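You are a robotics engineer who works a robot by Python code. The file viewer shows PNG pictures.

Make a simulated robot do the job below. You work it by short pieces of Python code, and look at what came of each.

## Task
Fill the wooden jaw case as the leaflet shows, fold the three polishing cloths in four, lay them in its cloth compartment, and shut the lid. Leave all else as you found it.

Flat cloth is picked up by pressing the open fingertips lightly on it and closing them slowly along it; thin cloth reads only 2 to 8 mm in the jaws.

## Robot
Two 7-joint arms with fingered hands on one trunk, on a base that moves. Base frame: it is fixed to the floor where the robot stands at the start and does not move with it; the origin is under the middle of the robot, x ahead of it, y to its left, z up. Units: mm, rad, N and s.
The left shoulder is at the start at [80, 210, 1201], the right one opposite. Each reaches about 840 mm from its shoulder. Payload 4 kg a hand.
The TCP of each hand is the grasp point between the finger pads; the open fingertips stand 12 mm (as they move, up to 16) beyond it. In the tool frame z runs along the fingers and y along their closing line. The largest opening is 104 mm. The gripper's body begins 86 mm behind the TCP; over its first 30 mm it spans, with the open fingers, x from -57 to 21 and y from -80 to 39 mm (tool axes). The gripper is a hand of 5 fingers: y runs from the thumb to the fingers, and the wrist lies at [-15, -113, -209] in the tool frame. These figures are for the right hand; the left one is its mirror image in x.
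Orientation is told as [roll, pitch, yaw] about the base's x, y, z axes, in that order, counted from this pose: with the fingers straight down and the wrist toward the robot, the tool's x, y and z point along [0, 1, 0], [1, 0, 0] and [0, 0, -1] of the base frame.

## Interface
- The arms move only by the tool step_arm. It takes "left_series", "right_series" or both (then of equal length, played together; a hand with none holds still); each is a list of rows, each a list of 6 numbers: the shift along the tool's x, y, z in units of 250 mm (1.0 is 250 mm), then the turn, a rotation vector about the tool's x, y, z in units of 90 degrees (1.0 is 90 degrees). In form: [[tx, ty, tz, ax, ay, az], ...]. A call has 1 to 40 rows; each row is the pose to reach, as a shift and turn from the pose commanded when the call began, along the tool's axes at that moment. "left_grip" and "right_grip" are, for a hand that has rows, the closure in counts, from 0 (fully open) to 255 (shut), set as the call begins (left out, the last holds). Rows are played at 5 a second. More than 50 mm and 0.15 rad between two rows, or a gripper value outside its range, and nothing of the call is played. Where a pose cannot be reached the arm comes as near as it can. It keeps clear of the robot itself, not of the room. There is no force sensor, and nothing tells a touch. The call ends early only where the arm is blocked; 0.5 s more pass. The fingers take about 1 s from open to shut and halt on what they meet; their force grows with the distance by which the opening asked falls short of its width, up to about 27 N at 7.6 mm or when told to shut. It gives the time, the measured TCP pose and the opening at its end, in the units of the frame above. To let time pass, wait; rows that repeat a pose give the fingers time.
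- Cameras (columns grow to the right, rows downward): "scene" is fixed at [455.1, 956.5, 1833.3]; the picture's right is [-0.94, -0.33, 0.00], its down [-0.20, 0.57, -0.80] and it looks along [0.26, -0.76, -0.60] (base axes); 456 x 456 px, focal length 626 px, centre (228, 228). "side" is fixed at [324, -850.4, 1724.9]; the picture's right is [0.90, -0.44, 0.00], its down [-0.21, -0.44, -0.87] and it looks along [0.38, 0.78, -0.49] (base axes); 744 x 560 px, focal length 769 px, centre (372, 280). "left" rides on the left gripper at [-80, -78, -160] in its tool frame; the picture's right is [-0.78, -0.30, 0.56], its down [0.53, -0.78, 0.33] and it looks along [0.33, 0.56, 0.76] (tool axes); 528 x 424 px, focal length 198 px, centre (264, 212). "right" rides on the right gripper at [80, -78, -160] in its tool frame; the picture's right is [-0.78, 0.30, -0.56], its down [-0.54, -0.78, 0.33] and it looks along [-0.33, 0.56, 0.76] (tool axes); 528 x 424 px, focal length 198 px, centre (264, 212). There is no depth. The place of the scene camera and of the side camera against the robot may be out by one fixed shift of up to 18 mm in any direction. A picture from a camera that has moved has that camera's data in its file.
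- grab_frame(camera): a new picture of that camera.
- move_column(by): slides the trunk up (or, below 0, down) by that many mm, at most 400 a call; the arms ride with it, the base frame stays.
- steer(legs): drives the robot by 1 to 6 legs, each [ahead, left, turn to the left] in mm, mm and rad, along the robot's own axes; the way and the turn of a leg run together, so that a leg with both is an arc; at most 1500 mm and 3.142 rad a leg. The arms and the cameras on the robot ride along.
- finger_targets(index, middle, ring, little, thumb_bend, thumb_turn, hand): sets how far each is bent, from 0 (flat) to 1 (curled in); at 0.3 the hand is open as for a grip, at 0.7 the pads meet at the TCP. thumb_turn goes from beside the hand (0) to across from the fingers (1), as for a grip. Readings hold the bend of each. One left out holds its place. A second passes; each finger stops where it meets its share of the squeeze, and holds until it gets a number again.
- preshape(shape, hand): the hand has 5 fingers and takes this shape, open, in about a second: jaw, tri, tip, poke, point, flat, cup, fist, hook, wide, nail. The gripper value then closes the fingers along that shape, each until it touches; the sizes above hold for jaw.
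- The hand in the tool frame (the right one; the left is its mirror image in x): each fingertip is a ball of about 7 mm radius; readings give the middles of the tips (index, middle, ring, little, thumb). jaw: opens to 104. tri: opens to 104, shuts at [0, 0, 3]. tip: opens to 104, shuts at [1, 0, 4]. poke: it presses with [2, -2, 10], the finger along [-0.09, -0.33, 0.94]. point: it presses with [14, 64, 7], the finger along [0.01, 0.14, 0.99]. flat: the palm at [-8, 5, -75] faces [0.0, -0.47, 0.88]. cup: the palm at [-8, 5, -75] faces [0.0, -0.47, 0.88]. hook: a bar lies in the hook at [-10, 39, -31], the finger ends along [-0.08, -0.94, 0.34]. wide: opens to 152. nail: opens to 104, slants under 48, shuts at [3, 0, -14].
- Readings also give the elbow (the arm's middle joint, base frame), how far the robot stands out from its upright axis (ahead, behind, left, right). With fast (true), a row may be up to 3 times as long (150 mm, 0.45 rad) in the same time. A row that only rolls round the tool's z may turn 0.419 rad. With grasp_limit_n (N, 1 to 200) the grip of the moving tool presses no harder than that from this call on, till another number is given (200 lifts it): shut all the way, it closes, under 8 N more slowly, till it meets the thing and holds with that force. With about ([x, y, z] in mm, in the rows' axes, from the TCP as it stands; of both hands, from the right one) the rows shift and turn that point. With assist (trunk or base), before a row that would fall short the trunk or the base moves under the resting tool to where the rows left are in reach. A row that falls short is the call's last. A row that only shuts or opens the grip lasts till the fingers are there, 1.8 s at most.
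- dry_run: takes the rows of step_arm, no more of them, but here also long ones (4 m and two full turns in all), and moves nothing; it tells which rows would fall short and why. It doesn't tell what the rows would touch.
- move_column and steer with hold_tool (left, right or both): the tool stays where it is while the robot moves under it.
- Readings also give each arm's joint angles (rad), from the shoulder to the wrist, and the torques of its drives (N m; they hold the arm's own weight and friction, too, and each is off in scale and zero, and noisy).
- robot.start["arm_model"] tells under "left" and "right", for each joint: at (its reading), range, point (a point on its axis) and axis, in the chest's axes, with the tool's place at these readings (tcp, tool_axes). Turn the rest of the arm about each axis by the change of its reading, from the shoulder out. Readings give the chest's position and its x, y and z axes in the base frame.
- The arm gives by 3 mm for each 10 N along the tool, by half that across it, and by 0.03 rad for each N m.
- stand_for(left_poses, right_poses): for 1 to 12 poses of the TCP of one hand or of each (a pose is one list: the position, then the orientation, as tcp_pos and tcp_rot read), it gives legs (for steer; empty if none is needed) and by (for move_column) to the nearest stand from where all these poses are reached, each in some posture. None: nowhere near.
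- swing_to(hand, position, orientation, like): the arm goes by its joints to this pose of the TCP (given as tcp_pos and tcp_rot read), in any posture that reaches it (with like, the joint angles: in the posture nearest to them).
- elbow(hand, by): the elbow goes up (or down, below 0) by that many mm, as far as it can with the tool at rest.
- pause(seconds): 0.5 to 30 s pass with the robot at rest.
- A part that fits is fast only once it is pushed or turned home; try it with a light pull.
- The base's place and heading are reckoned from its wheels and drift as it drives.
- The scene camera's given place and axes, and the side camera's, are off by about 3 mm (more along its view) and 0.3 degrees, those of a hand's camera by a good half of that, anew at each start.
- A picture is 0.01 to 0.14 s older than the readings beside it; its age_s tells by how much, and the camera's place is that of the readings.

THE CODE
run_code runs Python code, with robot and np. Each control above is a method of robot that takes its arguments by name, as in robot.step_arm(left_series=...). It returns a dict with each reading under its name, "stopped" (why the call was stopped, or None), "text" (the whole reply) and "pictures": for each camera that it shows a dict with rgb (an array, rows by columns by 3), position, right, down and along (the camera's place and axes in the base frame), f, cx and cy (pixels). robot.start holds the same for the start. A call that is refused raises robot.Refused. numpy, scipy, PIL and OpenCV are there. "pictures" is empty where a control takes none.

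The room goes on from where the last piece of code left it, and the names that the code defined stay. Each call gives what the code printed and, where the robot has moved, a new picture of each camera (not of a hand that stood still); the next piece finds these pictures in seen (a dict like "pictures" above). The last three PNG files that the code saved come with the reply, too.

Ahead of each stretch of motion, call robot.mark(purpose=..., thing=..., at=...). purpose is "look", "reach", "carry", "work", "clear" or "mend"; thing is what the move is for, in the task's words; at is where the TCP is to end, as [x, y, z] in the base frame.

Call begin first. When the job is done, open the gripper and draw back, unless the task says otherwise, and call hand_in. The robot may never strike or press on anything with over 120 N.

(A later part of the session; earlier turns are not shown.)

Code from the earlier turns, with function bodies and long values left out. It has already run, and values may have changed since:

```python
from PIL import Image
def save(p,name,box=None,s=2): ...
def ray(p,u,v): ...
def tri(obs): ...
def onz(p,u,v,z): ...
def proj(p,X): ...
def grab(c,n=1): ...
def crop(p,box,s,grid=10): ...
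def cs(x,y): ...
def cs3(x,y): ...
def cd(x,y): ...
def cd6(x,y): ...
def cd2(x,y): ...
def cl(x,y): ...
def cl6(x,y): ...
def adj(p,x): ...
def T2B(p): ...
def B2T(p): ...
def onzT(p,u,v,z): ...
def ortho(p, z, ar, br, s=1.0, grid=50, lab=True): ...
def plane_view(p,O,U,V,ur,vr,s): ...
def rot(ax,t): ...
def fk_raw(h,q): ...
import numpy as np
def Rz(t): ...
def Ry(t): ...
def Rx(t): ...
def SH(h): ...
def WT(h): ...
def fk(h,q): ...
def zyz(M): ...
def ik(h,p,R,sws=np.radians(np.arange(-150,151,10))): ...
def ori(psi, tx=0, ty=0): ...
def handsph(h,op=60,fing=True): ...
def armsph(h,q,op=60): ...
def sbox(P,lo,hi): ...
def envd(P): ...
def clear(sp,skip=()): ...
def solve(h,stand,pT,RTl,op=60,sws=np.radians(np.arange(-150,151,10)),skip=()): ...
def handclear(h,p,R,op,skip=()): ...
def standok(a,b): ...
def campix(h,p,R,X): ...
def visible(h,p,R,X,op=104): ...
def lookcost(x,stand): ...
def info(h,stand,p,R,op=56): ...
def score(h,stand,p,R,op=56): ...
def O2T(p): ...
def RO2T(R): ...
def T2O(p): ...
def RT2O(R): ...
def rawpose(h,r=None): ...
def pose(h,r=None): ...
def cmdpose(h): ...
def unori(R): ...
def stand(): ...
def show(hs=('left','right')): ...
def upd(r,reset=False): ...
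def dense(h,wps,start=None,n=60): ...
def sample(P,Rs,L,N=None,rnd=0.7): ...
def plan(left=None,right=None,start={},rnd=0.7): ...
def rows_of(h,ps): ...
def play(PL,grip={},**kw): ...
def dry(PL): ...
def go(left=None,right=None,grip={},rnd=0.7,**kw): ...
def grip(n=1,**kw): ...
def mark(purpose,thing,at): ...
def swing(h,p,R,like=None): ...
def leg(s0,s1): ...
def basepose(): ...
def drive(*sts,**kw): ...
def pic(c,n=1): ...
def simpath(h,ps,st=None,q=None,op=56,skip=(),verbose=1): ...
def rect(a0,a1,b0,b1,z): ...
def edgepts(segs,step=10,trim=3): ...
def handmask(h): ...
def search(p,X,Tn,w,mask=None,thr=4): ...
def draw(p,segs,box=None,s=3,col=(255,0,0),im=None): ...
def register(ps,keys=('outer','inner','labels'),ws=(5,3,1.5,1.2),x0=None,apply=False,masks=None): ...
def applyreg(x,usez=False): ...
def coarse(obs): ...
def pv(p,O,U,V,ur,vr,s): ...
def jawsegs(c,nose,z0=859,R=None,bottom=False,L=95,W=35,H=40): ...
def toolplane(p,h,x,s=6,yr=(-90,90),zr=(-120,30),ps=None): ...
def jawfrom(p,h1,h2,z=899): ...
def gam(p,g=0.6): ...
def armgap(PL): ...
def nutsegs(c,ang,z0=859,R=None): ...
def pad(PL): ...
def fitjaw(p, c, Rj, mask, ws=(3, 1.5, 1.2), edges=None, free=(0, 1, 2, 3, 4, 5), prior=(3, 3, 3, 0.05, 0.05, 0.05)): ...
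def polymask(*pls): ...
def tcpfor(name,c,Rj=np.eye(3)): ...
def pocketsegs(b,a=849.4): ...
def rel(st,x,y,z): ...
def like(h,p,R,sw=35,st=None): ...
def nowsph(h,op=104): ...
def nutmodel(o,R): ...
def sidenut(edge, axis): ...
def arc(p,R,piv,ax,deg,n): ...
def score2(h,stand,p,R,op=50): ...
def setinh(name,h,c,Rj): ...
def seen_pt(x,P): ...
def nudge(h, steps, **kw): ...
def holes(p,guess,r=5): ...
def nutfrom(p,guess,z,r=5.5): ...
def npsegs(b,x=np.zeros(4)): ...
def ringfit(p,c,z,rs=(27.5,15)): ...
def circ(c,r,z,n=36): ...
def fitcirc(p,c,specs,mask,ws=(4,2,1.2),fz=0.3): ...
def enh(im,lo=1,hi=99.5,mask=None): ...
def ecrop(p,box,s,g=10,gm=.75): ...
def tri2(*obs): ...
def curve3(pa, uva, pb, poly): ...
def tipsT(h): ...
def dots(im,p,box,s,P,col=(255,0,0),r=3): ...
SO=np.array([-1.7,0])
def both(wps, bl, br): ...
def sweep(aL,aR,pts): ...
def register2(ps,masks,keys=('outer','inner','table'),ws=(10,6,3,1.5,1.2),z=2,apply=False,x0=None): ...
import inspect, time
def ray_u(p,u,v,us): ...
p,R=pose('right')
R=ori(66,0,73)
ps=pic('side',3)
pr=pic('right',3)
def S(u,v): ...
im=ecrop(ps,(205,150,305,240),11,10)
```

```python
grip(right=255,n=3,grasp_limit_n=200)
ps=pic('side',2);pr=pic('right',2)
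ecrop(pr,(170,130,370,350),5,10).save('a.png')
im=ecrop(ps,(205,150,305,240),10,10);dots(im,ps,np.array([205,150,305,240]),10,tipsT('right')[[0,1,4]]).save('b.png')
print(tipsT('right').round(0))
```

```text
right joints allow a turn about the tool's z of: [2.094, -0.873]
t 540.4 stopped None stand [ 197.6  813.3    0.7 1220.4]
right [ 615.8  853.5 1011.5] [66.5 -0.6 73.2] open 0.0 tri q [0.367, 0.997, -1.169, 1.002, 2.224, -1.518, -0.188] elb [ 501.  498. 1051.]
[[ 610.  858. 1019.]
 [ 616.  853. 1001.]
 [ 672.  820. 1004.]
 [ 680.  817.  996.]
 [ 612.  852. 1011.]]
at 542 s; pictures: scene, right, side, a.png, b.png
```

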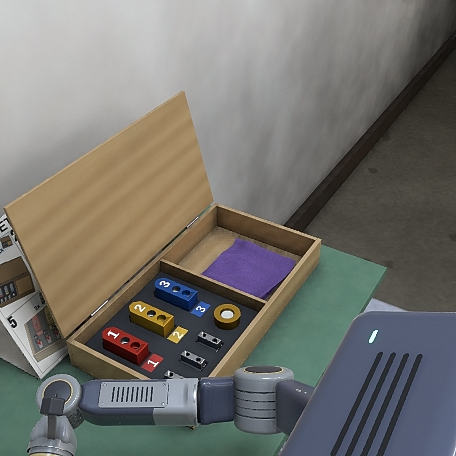

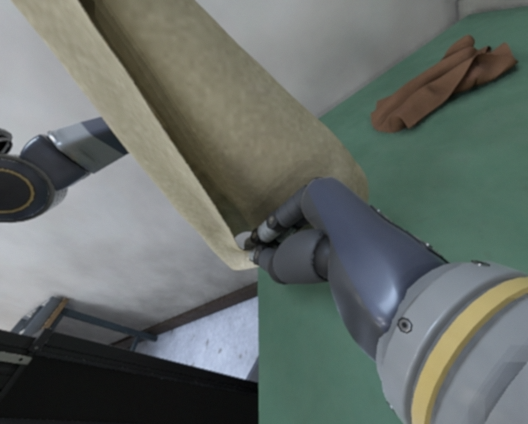

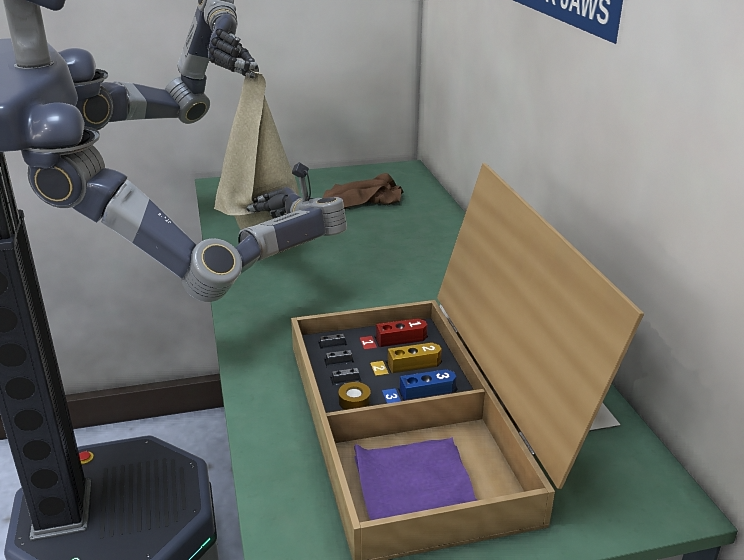

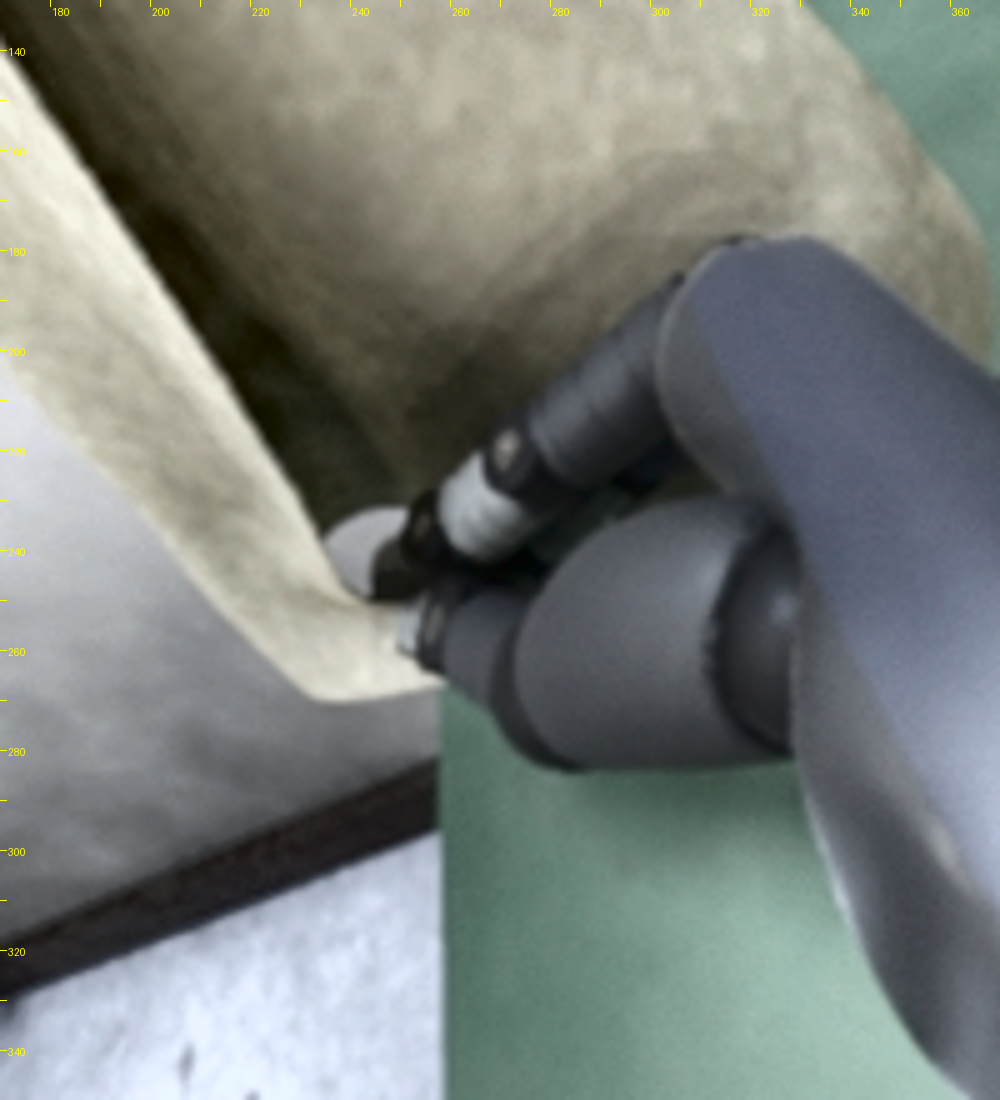

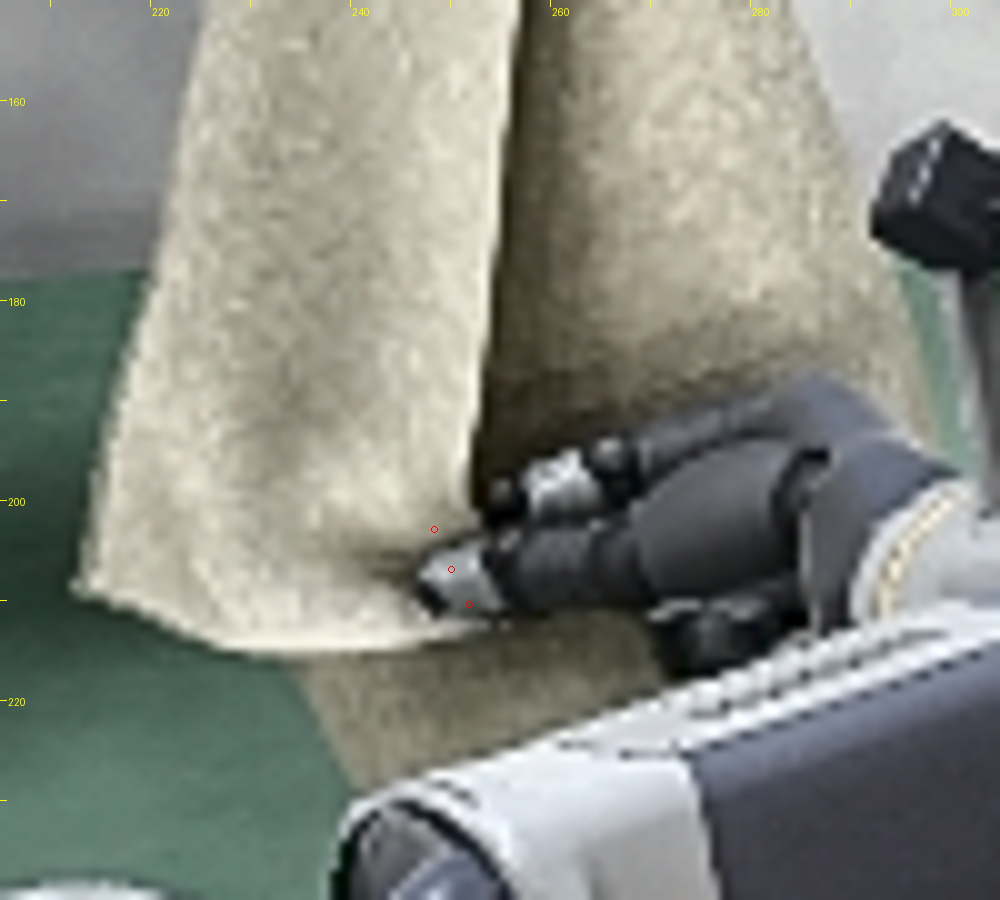

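```python
from scipy.spatial.transform import Rotation as Rot, Slerp
from scipy.interpolate import CubicSpline
def sync(keys,n,ease=True):
    # keys: {h:[(p,R),...]} evenly spaced in time
    out={}
    s=np.arange(1,n+1)/n
    if ease: s=.5*s+.5*(s*s*(3-2*s))
    for h,k in keys.items():
        t=np.linspace(0,1,len(k));P=CubicSpline(t,np.array([x[0] for x in k],float),bc_type='natural')(s);Rs=Slerp(t,Rot.from_matrix([x[1] for x in k]))(s).as_matrix()
        out[h]=list(zip(P,Rs))
    return out
def steps(PL):
    for h,v in PL.items():
        v=[cmdpose(h)]+list(v);print(h,'max mm',max(np.linalg.norm(a[0]-b[0]) for a,b in zip(v,v[1:])).round(1),'max rad',max(Rot.from_matrix(a[1].T@b[1]).magnitude() for a,b in zip(v,v[1:])).round(3))
cl,cr=cmdpose('left'),cmdpose('right')
PL=sync({'left':[cl,((690,895,1305),ori(-112,-5,42)),((750,920,1275),ori(-68,-32,16)),((800,935,1240),ori(-35,-45))],
         'right':[cr,((670,752,1058),ori(50,-6,56)),((742,672,1140),ori(38,-16,27)),((800,648,1240),ori(35,-25))]},26)
steps(PL);print([int(np.linalg.norm(a[0]-b[0])) for a,b in zip(PL['left'],PL['right'])]);print(armgap(PL))
for h in PL: simpath(h,PL[h],op=0)
print(dry(PL))
```

```text
Traceback (most recent call last):
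  File "code203", line 18, in <module>
    steps(PL);print([int(np.linalg.norm(a[0]-b[0])) for a,b in zip(PL['left'],PL['right'])]);print(armgap(PL))
    ~~~~~^^^^
  File "code203", line 14, in steps
    v=[cmdpose(h)]+list(v);print(h,'max mm',max(np.linalg.norm(a[0]-b[0]) for a,b in zip(v,v[1:])).round(1),'max rad',max(Rot.from_matrix(a[1].T@b[1]).magnitude() for a,b in zip(v,v[1:])).round(3))
                                                                                                                      ^^^^^^^^^^^^^^^^^^^^^^^^^^^^^^^^^^^^^^^^^^^^^^^^^^^^^^^^^^^^^^^^^^^^^^^^^^^
AttributeError: 'float' object has no attribute 'round'
at 542 s; pictures: none, as the robot has not moved
```

```python
def steps(PL):
    for h,v in PL.items():
        v=[cmdpose(h)]+list(v);print(h,'max mm',round(float(max(np.linalg.norm(a[0]-b[0]) for a,b in zip(v,v[1:]))),1),'max rad',round(float(max(Rot.from_matrix(a[1].T@b[1]).magnitude() for a,b in zip(v,v[1:]))),3))
steps(PL);print([int(np.linalg.norm(a[0]-b[0])) for a,b in zip(PL['left'],PL['right'])]);print(armgap(PL))
for h in PL: simpath(h,PL[h],op=0)
print(dry(PL))
```

```text
left max mm 10.8 max rad 0.115
right max mm 20.1 max rad 0.089
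[300, 299, 297, 295, 293, 291, 290, 288, 286, 285, 283, 282, 281, 281, 281, 282, 282, 282, 282, 282, 282, 282, 283, 284, 285, 287]
[200, 201, 202, 203, 206, 210, 215, 221, 223, 222, 220, 219, 218, 217, 217, 218, 219, 219, 219, 220, 221, 223, 225, 227, 229, 231]
left rows 26 clear (140.2, 'wall2', 35, 20) margin (0.44, 6, 4) end sw 51 [ 0.81  1.26 -0.91  1.72  1.18 -0.81  0.09]
right rows 26 clear (104.0, 'case', 33, 0) margin (0.49, 6, 0) end sw 54 [ 0.8   1.49 -0.84  1.49  1.4  -1.2  -0.  ]
['every row is in reach']
None
at 542 s; pictures: scene, side
```

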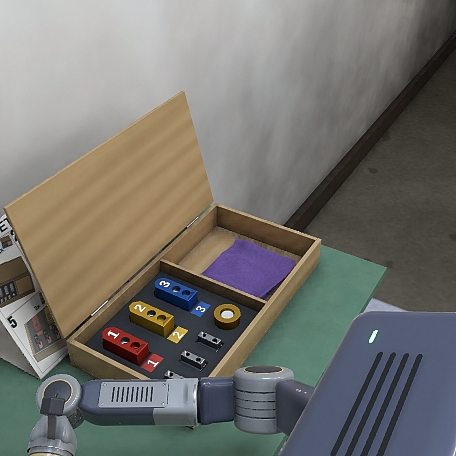

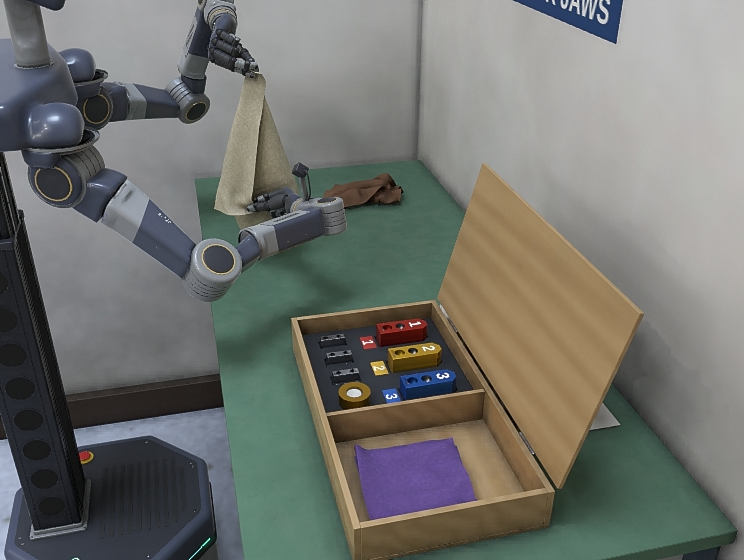

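```python
PL=sync({'left':[cl,((690,895,1305),ori(-112,-5,42)),((750,920,1275),ori(-68,-32,16)),((800,935,1240),ori(-35,-45))],
         'right':[cr,((670,755,1060),ori(50,-6,56)),((742,677,1142),ori(38,-16,27)),((800,655,1240),ori(35,-25))]},24)
mark('work','cream polishing cloth, spread',(800,655,1240))
play(PL);show()
time.sleep(3)
ps=pic('side',3);pr=pic('right',3);pl=pic('left',2)
ecrop(ps,(250,40,430,300),4,10).save('a.png')
Image.fromarray(gam(pr,.75)['rgb']).resize((1056,848),Image.BICUBIC).save('b.png')
Image.fromarray(gam(pl,.75)['rgb']).resize((1056,848),Image.BICUBIC).save('c.png')
```

```text
left joints allow a turn about the tool's z of: [2.967, -2.793] | right joints allow a turn about the tool's z of: [0.524, -1.745]
t 547.5 stopped None stand [ 197.6  812.7    0.7 1220.4]
left [ 799.2  935.  1238.1] [-34.6 -45.2   0.1] open 0.1 tri q [0.836, 1.285, -0.949, 1.73, 1.178, -0.778, 0.119] elb [ 447. 1246. 1125.]
right [ 798.8  656.3 1239.9] [ 35.  -24.8   0.4] open 0.0 tri q [0.88, 1.614, -1.009, 1.504, 1.541, -1.054, 0.044] elb [ 459.  363. 1224.]
at 548 s; pictures: scene, right, left, side, a.png, b.png, c.png
```

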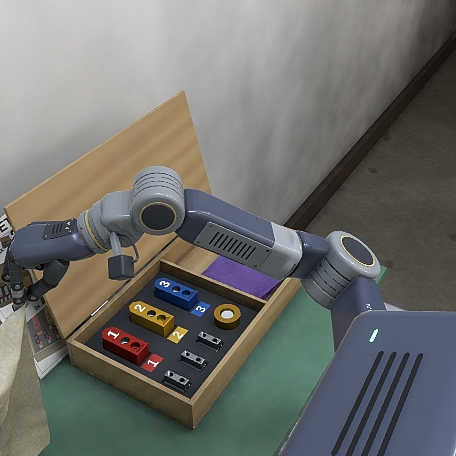

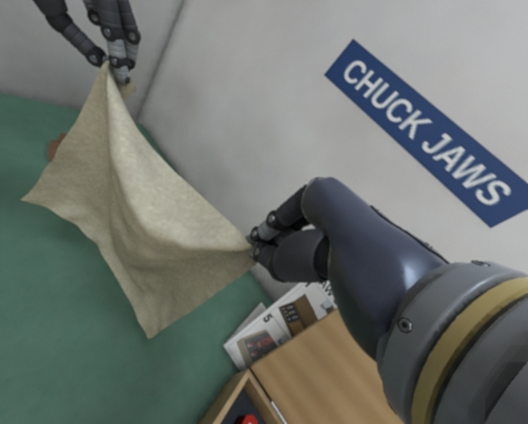

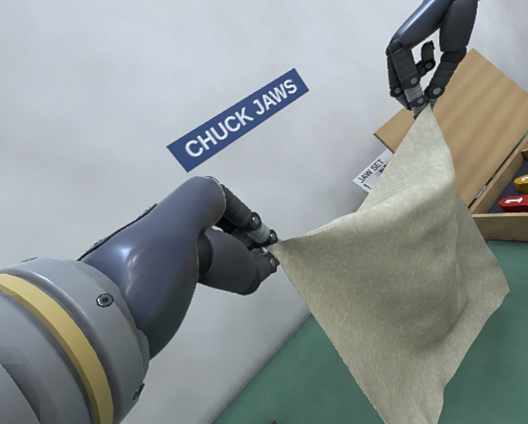

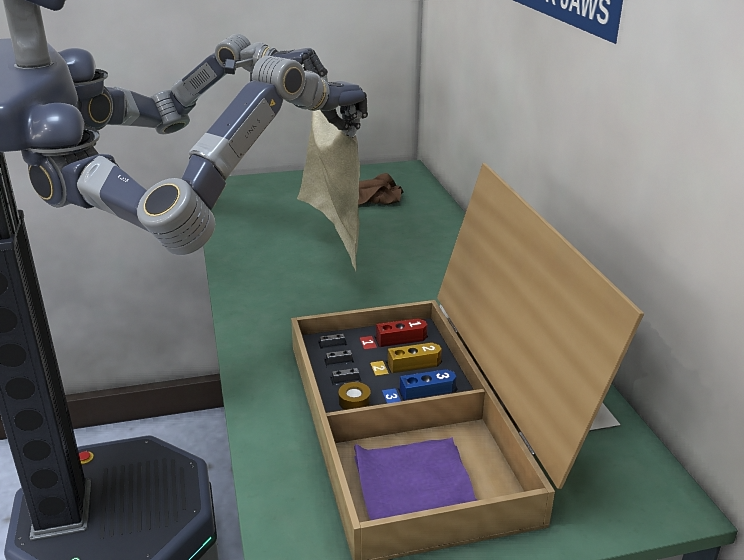

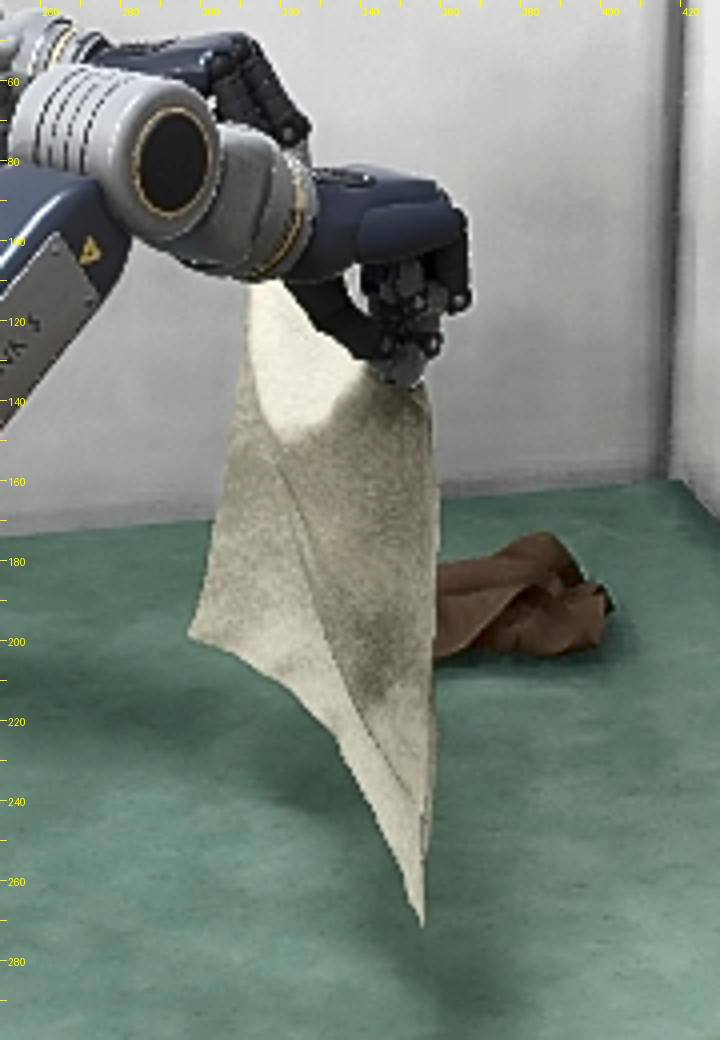

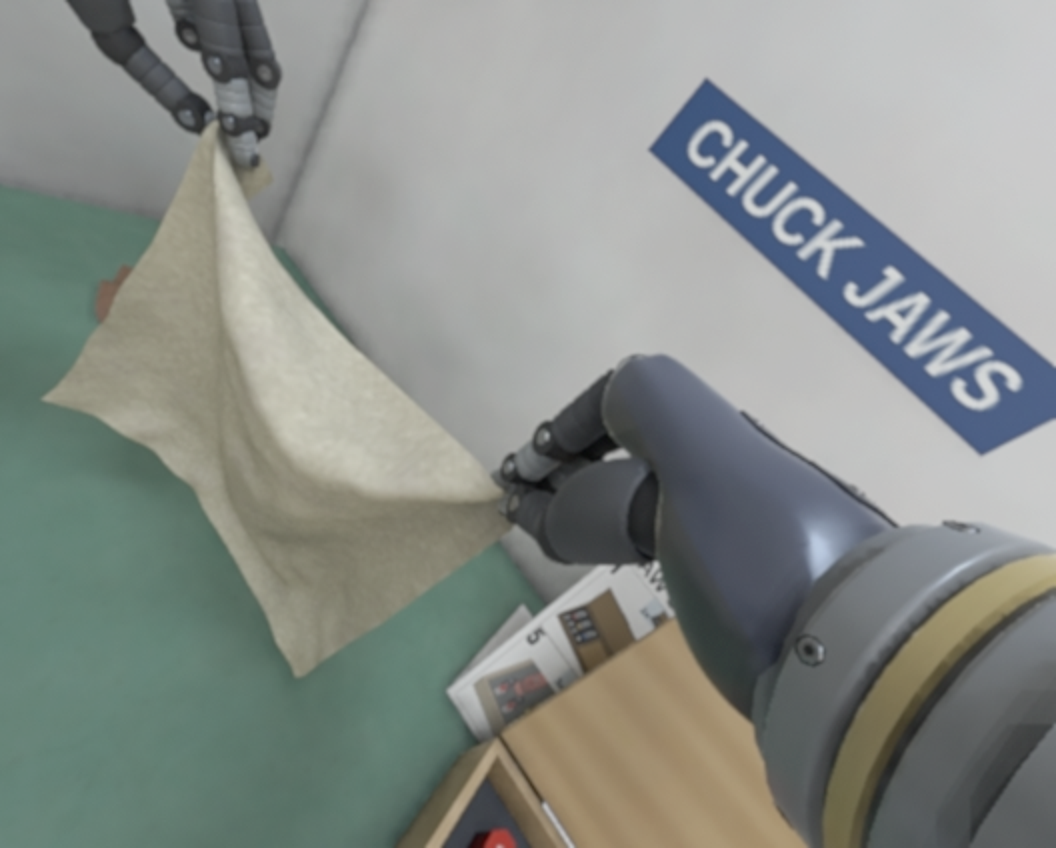

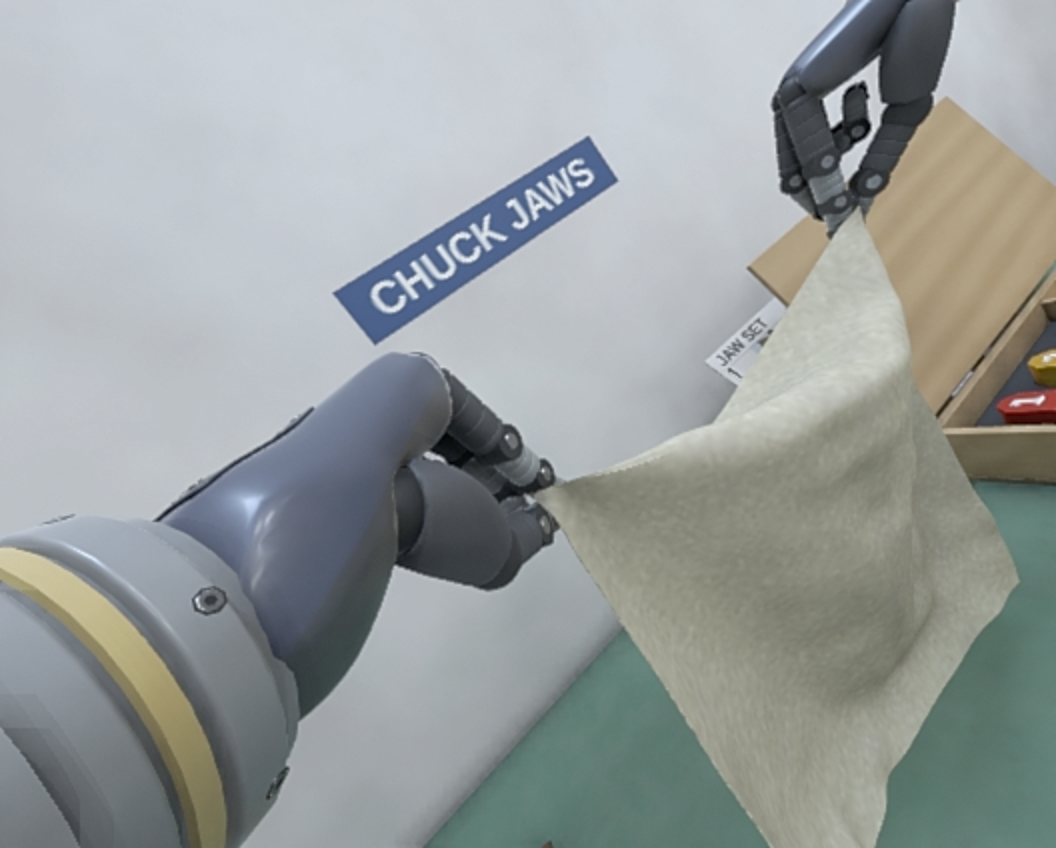

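```python
def S(u,v): return (ps,u+SO[0],v+SO[1])
tri2(S(297,198.5),(pr,21.5,200))
tri2(S(355.5,271.5),(pr,149.5,338.5),(pl,509,290))
tri2((pr,97,243),(pl,445,385))
print(tipsT('left').round(0),tipsT('right').round(0))
ecrop(pr,(60,20,200,140),8,10).save('a.png')
ecrop(pl,(380,70,470,160),10,10).save('b.png')
ecrop(seen['scene'],(0,250,100,456),5,20).save('c.png')
```

```text
[732.1 961.  974.4] miss [1.3, 1.3]
[812.2 668.7 917. ] miss [2.6, 2.0, 1.3]
[803.  865.6 948.6] miss [0.6, 0.6]
[[ 795.  927. 1235.]
 [ 802.  946. 1233.]
 [ 772.  983. 1280.]
 [ 775.  997. 1284.]
 [ 795.  938. 1231.]] [[ 798.  667. 1237.]
 [ 800.  645. 1238.]
 [ 788.  618. 1298.]
 [ 793.  605. 1302.]
 [ 798.  657. 1237.]]
at 548 s; pictures: a.png, b.png, c.png
```

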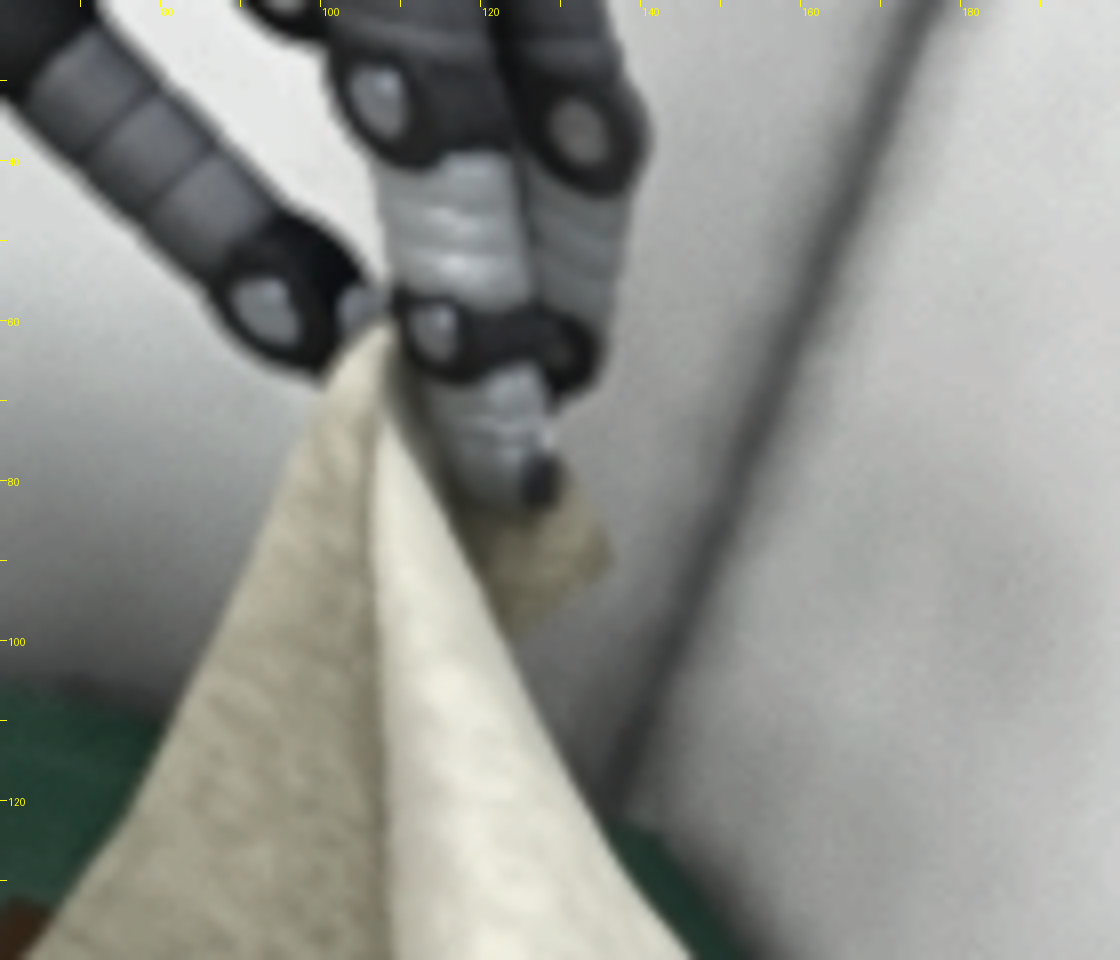

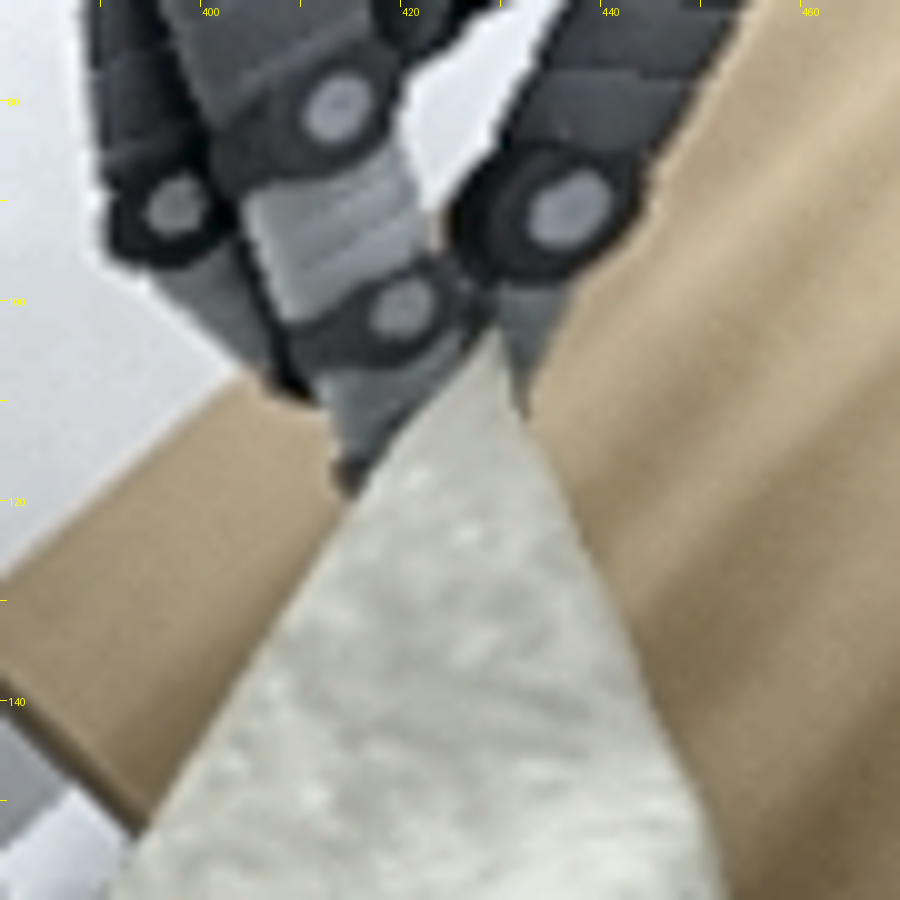

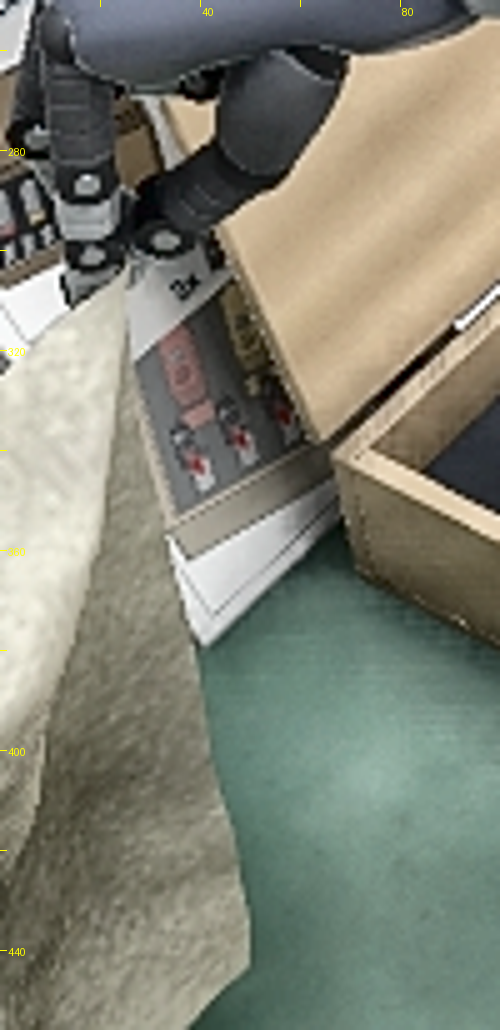

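```python
cl,cr=cmdpose('left'),cmdpose('right')
PL=sync({'left':[cl,((960,948,1172),ori(-35,-40))],'right':[cr,((960,652,1205),ori(35,-40))]},8)
steps(PL);print([int(np.linalg.norm(a[0]-b[0])) for a,b in zip(PL['left'],PL['right'])])
for h in PL: simpath(h,PL[h],op=0)
mark('work','cream polishing cloth, lay flat',(960,652,1205))
play(PL);show()
time.sleep(3.5)
ps=pic('side',3);pr=pic('right',3);pl=pic('left',2)
ecrop(ps,(300,60,480,300),4,10).save('a.png')
Image.fromarray(gam(pr,.75)['rgb']).resize((1056,848),Image.BICUBIC).save('b.png')
Image.fromarray(gam(pl,.75)['rgb']).resize((1056,848),Image.BICUBIC).save('c.png')
```

```text
left max mm 26.9 max rad 0.013
right max mm 25.3 max rad 0.04
[281, 283, 285, 288, 291, 293, 296, 297]
left rows 8 clear (141.8, 'wall2', 35, 0) margin (0.79, 2, 7) end sw 54 [ 0.49  1.37 -0.97  0.94  1.58 -0.65 -0.54]
right rows 8 clear (116.8, 'lid', 13, 7) margin (0.57, 2, 0) end sw 48 [ 0.53  1.4  -0.84  0.92  1.55 -0.77 -0.56]
left joints allow a turn about the tool's z of: [0.698, 0.0] | right joints allow a turn about the tool's z of: [0.175, -0.698]
t 550.7 stopped None stand [ 198.5  812.7    0.7 1220.2]
left [ 959.7  949.4 1171.1] [-34.5 -40.1   0.4] open 0.1 tri q [0.49, 1.351, -0.922, 0.96, 1.515, -0.672, -0.515] elb [ 519. 1178. 1143.]
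right [ 959.9  655.2 1207.2] [ 34.9 -39.8   0.1] open 0.0 tri q [0.552, 1.435, -0.92, 0.929, 1.604, -0.738, -0.532] elb [ 521.  437. 1167.]
at 552 s; pictures: scene, right, left, side, a.png, b.png, c.png
```

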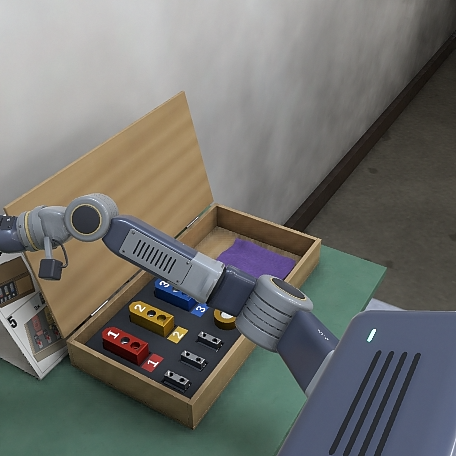

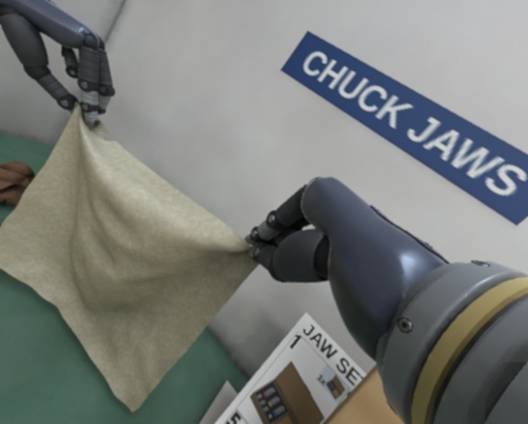

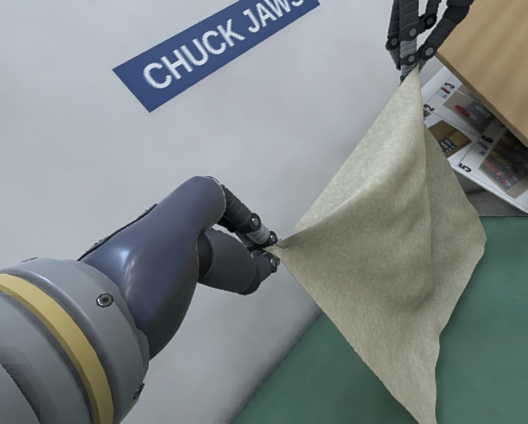

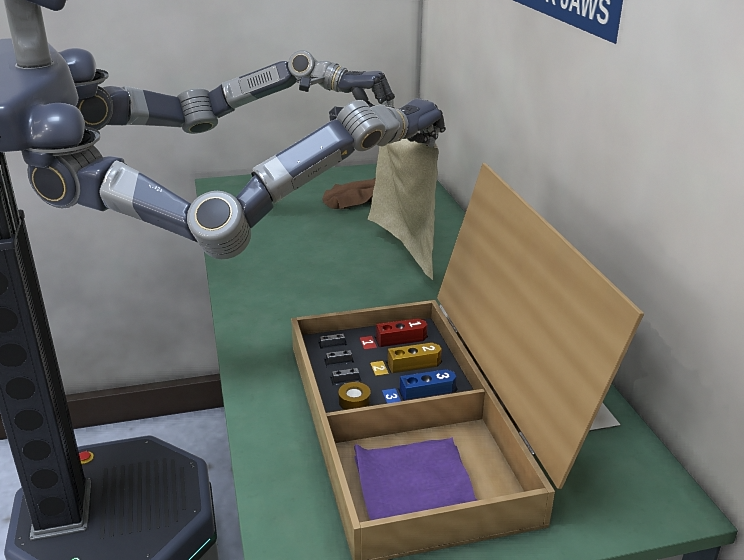

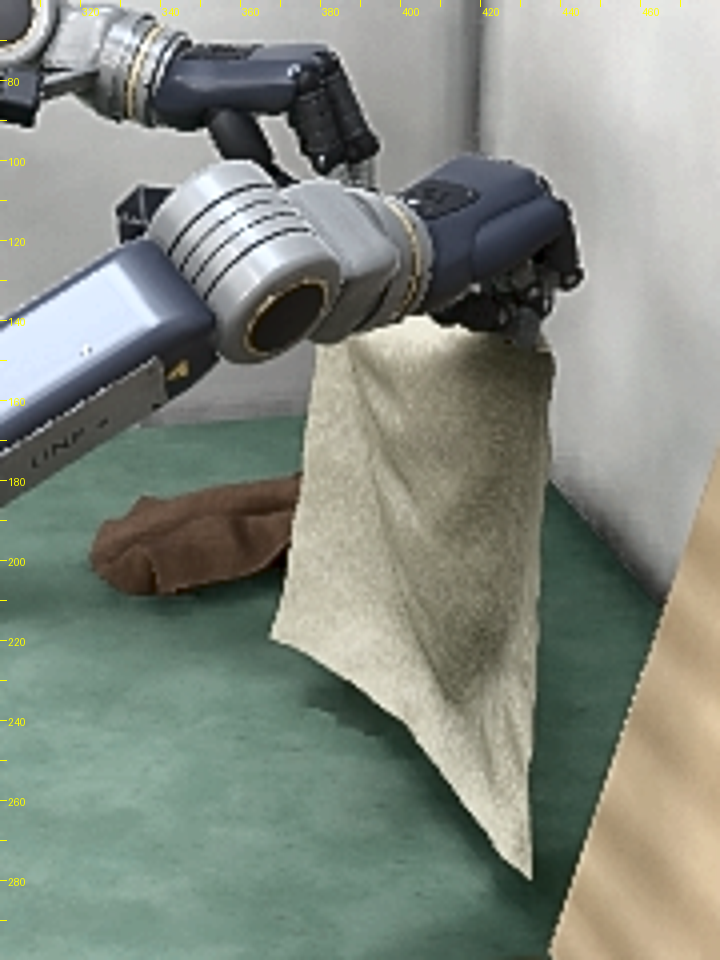

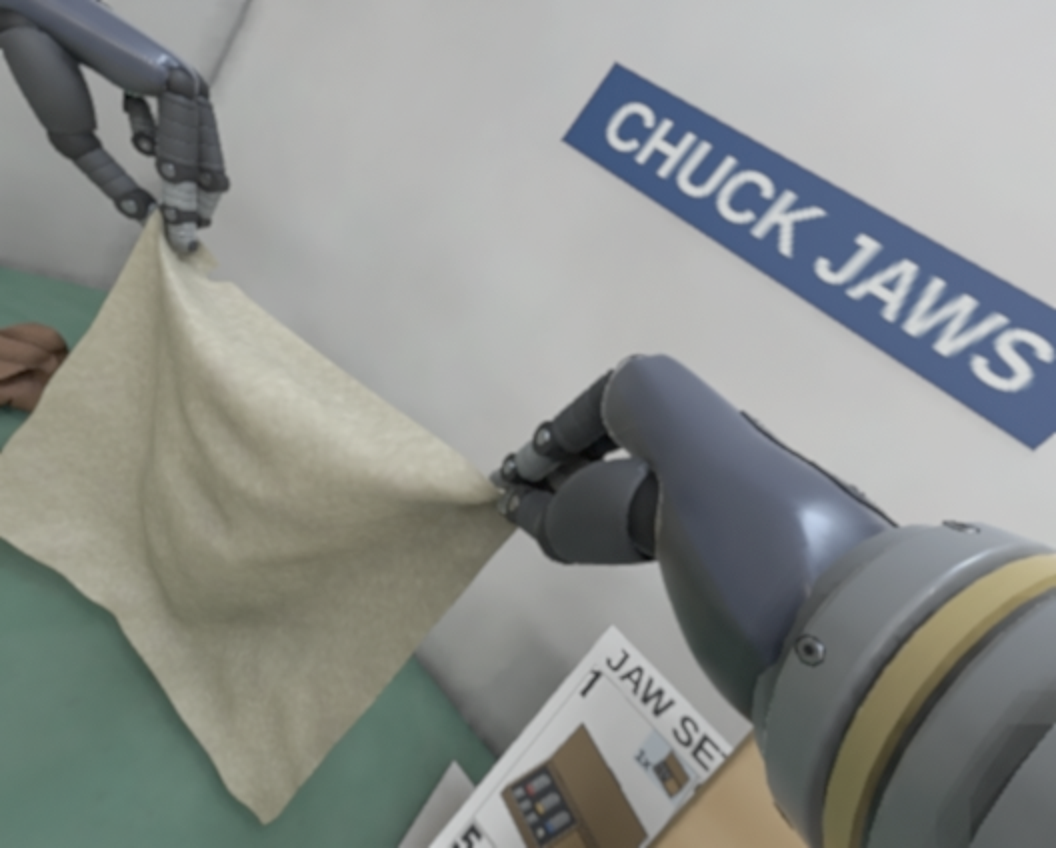

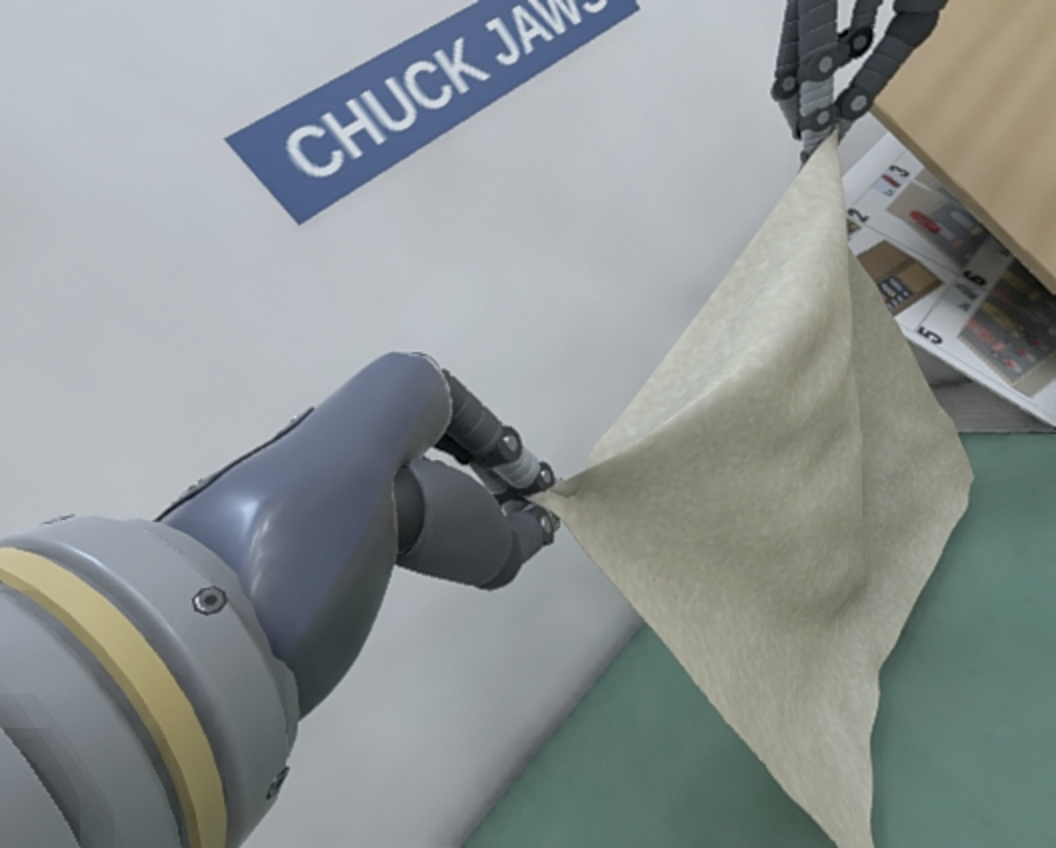

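```python
def S(u,v): return (ps,u+SO[0],v+SO[1])
tri2(S(367.5,219.5),(pr,-7,264))
tri2(S(432.5,280),(pr,133,412),(pl,486,240))
tri2((pr,57,306),(pl,440,335))
tri2((pr,57,306),(pl,440,335),S(401,240))
tri2((pr,100,362),S(417,262))
ecrop(pr,(40,70,160,170),10,10).save('a.png')
```

```text
[908.1 928.9 916.1] miss [8.8, 8.8]
[980.7 646.6 885. ] miss [1.6, 1.3, 1.4]
[965.9 845.2 889.5] miss [0.2, 0.2]
[964.5 845.3 890.4] miss [1.3, 0.7, 1.8]
[971.8 730.5 889.8] miss [3.6, 3.6]
at 552 s; pictures: a.png
```

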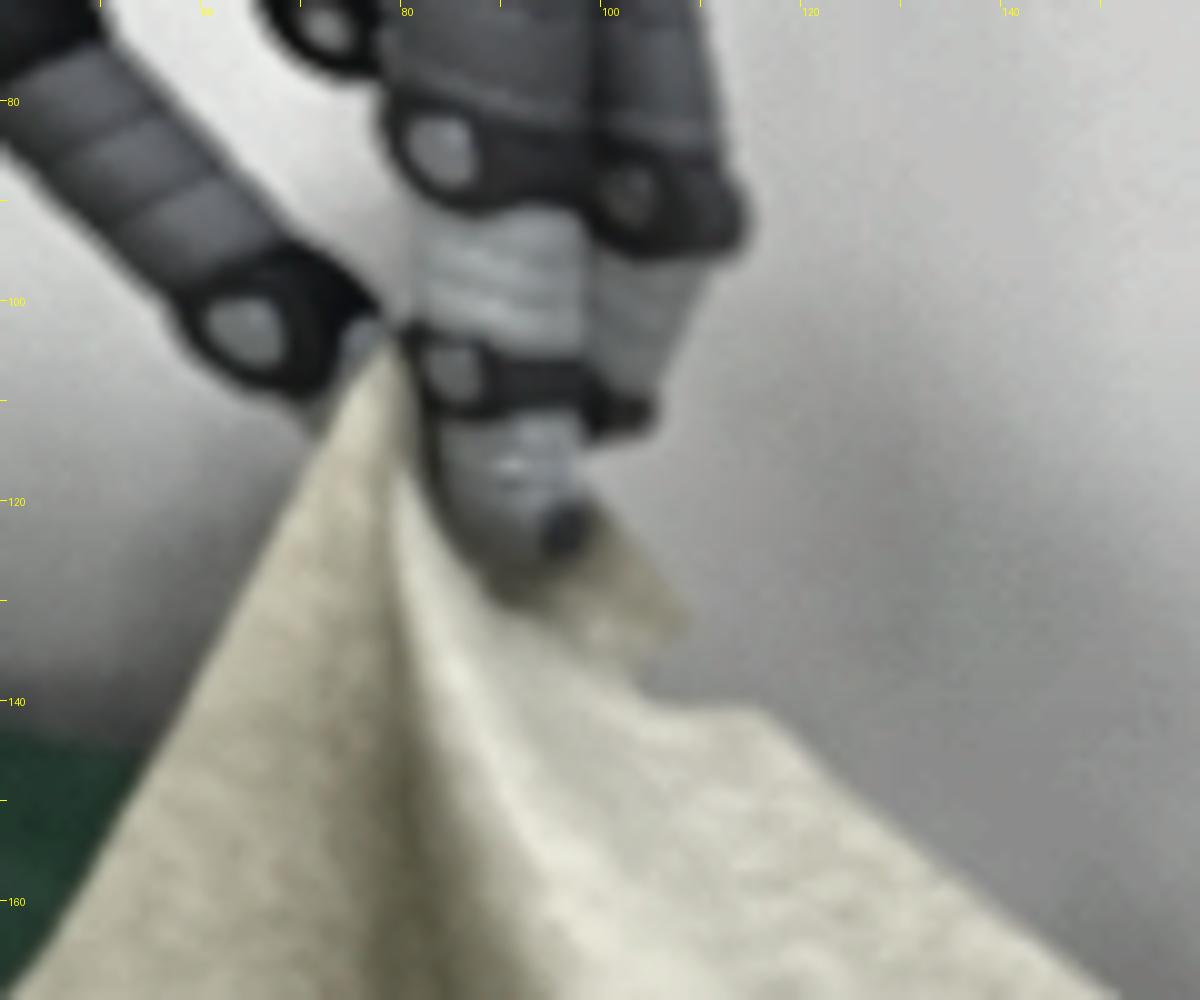

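```python
cl,cr=cmdpose('left'),cmdpose('right')
Lk=[(935,1142,35,-40),(870,1126,35,-38),(795,1082,36,-36),(725,1012,38,-35),(672,953,40,-35),(645,930,42,-35)]
Rk=[(932,1172,35,-38),(855,1147,35,-33),(772,1100,37,-27),(692,1035,40,-21),(632,975,43,-15),(600,948,45,-12)]
PL=sync({'left':[cl]+[((a,948,z),ori(-p,t)) for a,z,p,t in Lk],'right':[cr]+[((a,654,z),ori(p,t)) for a,z,p,t in Rk]},24,ease=False)
steps(PL);print([int(np.linalg.norm(a[0]-b[0])) for a,b in zip(PL['left'],PL['right'])])
for h in PL: simpath(h,PL[h],op=0)
print(armgap(PL))
```

```text
left max mm 25.1 max rad 0.01
right max mm 26.1 max rad 0.029
[297, 296, 295, 295, 295, 295, 295, 295, 295, 295, 295, 295, 295, 296, 296, 296, 297, 297, 297, 297, 297, 297, 297, 297]
left rows 24 clear (57.3, 'table', 6, 23) margin (0.18, 1, 23) end sw 57 [ 1.68  0.8  -1.97  1.97  1.43 -0.44 -0.76]
right rows 24 clear (77.6, 'table', 6, 23) margin (0.32, 1, 23) end sw 54 [ 1.55  0.86 -1.66  2.16  1.12 -1.05 -0.27]
[242, 242, 241, 240, 240, 239, 239, 239, 239, 238, 238, 238, 237, 237, 237, 236, 235, 234, 233, 232, 231, 231, 230, 230]
at 552 s; pictures: none, as the robot has not moved
```

```python
Lk=[(935,1142,35,-40),(870,1126,35,-38),(795,1082,36,-35),(725,1012,38,-32),(672,953,41,-28),(645,930,44,-26)]
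PL=sync({'left':[cl]+[((a,948,z),ori(-p,t)) for a,z,p,t in Lk],'right':[cr]+[((a,654,z),ori(p,t)) for a,z,p,t in Rk]},24,ease=False)
simpath('left',PL['left'],op=0)
mark('work','cream polishing cloth, lay flat',(600,654,948))
play(PL);show()
time.sleep(2)
ps=pic('side',3);pr=pic('right',3);pl=pic('left',2)
ecrop(ps,(200,150,440,320),5,10).save('a.png')
ortho(pl,861,(560,960),(580,1020),2.4,50).save('b.png')
ortho(pr,861,(560,960),(580,1020),2.4,50).save('c.png')
```

```text
left rows 24 clear (58.1, 'table', 6, 23) margin (0.31, 1, 23) end sw 51 [ 1.56  0.75 -1.78  1.99  1.19 -0.72 -0.5 ]
left joints allow a turn about the tool's z of: [3.665, -2.618] | right joints allow a turn about the tool's z of: [1.571, -3.491]
t 557.6 stopped None stand [ 196.4  811.9    0.7 1220.3]
left [643.9 947.6 929.4] [-43.6 -26.4   0.3] open 0.1 tri q [1.574, 0.696, -1.768, 1.988, 1.175, -0.747, -0.534] elb [ 249. 1218.  992.]
right [598.7 655.6 948.2] [ 44.7 -12.1   0.3] open 0.0 tri q [1.524, 0.998, -1.721, 2.159, 1.155, -0.92, -0.182] elb [ 272.  349. 1060.]
at 558 s; pictures: scene, right, left, side, a.png, b.png, c.png
```

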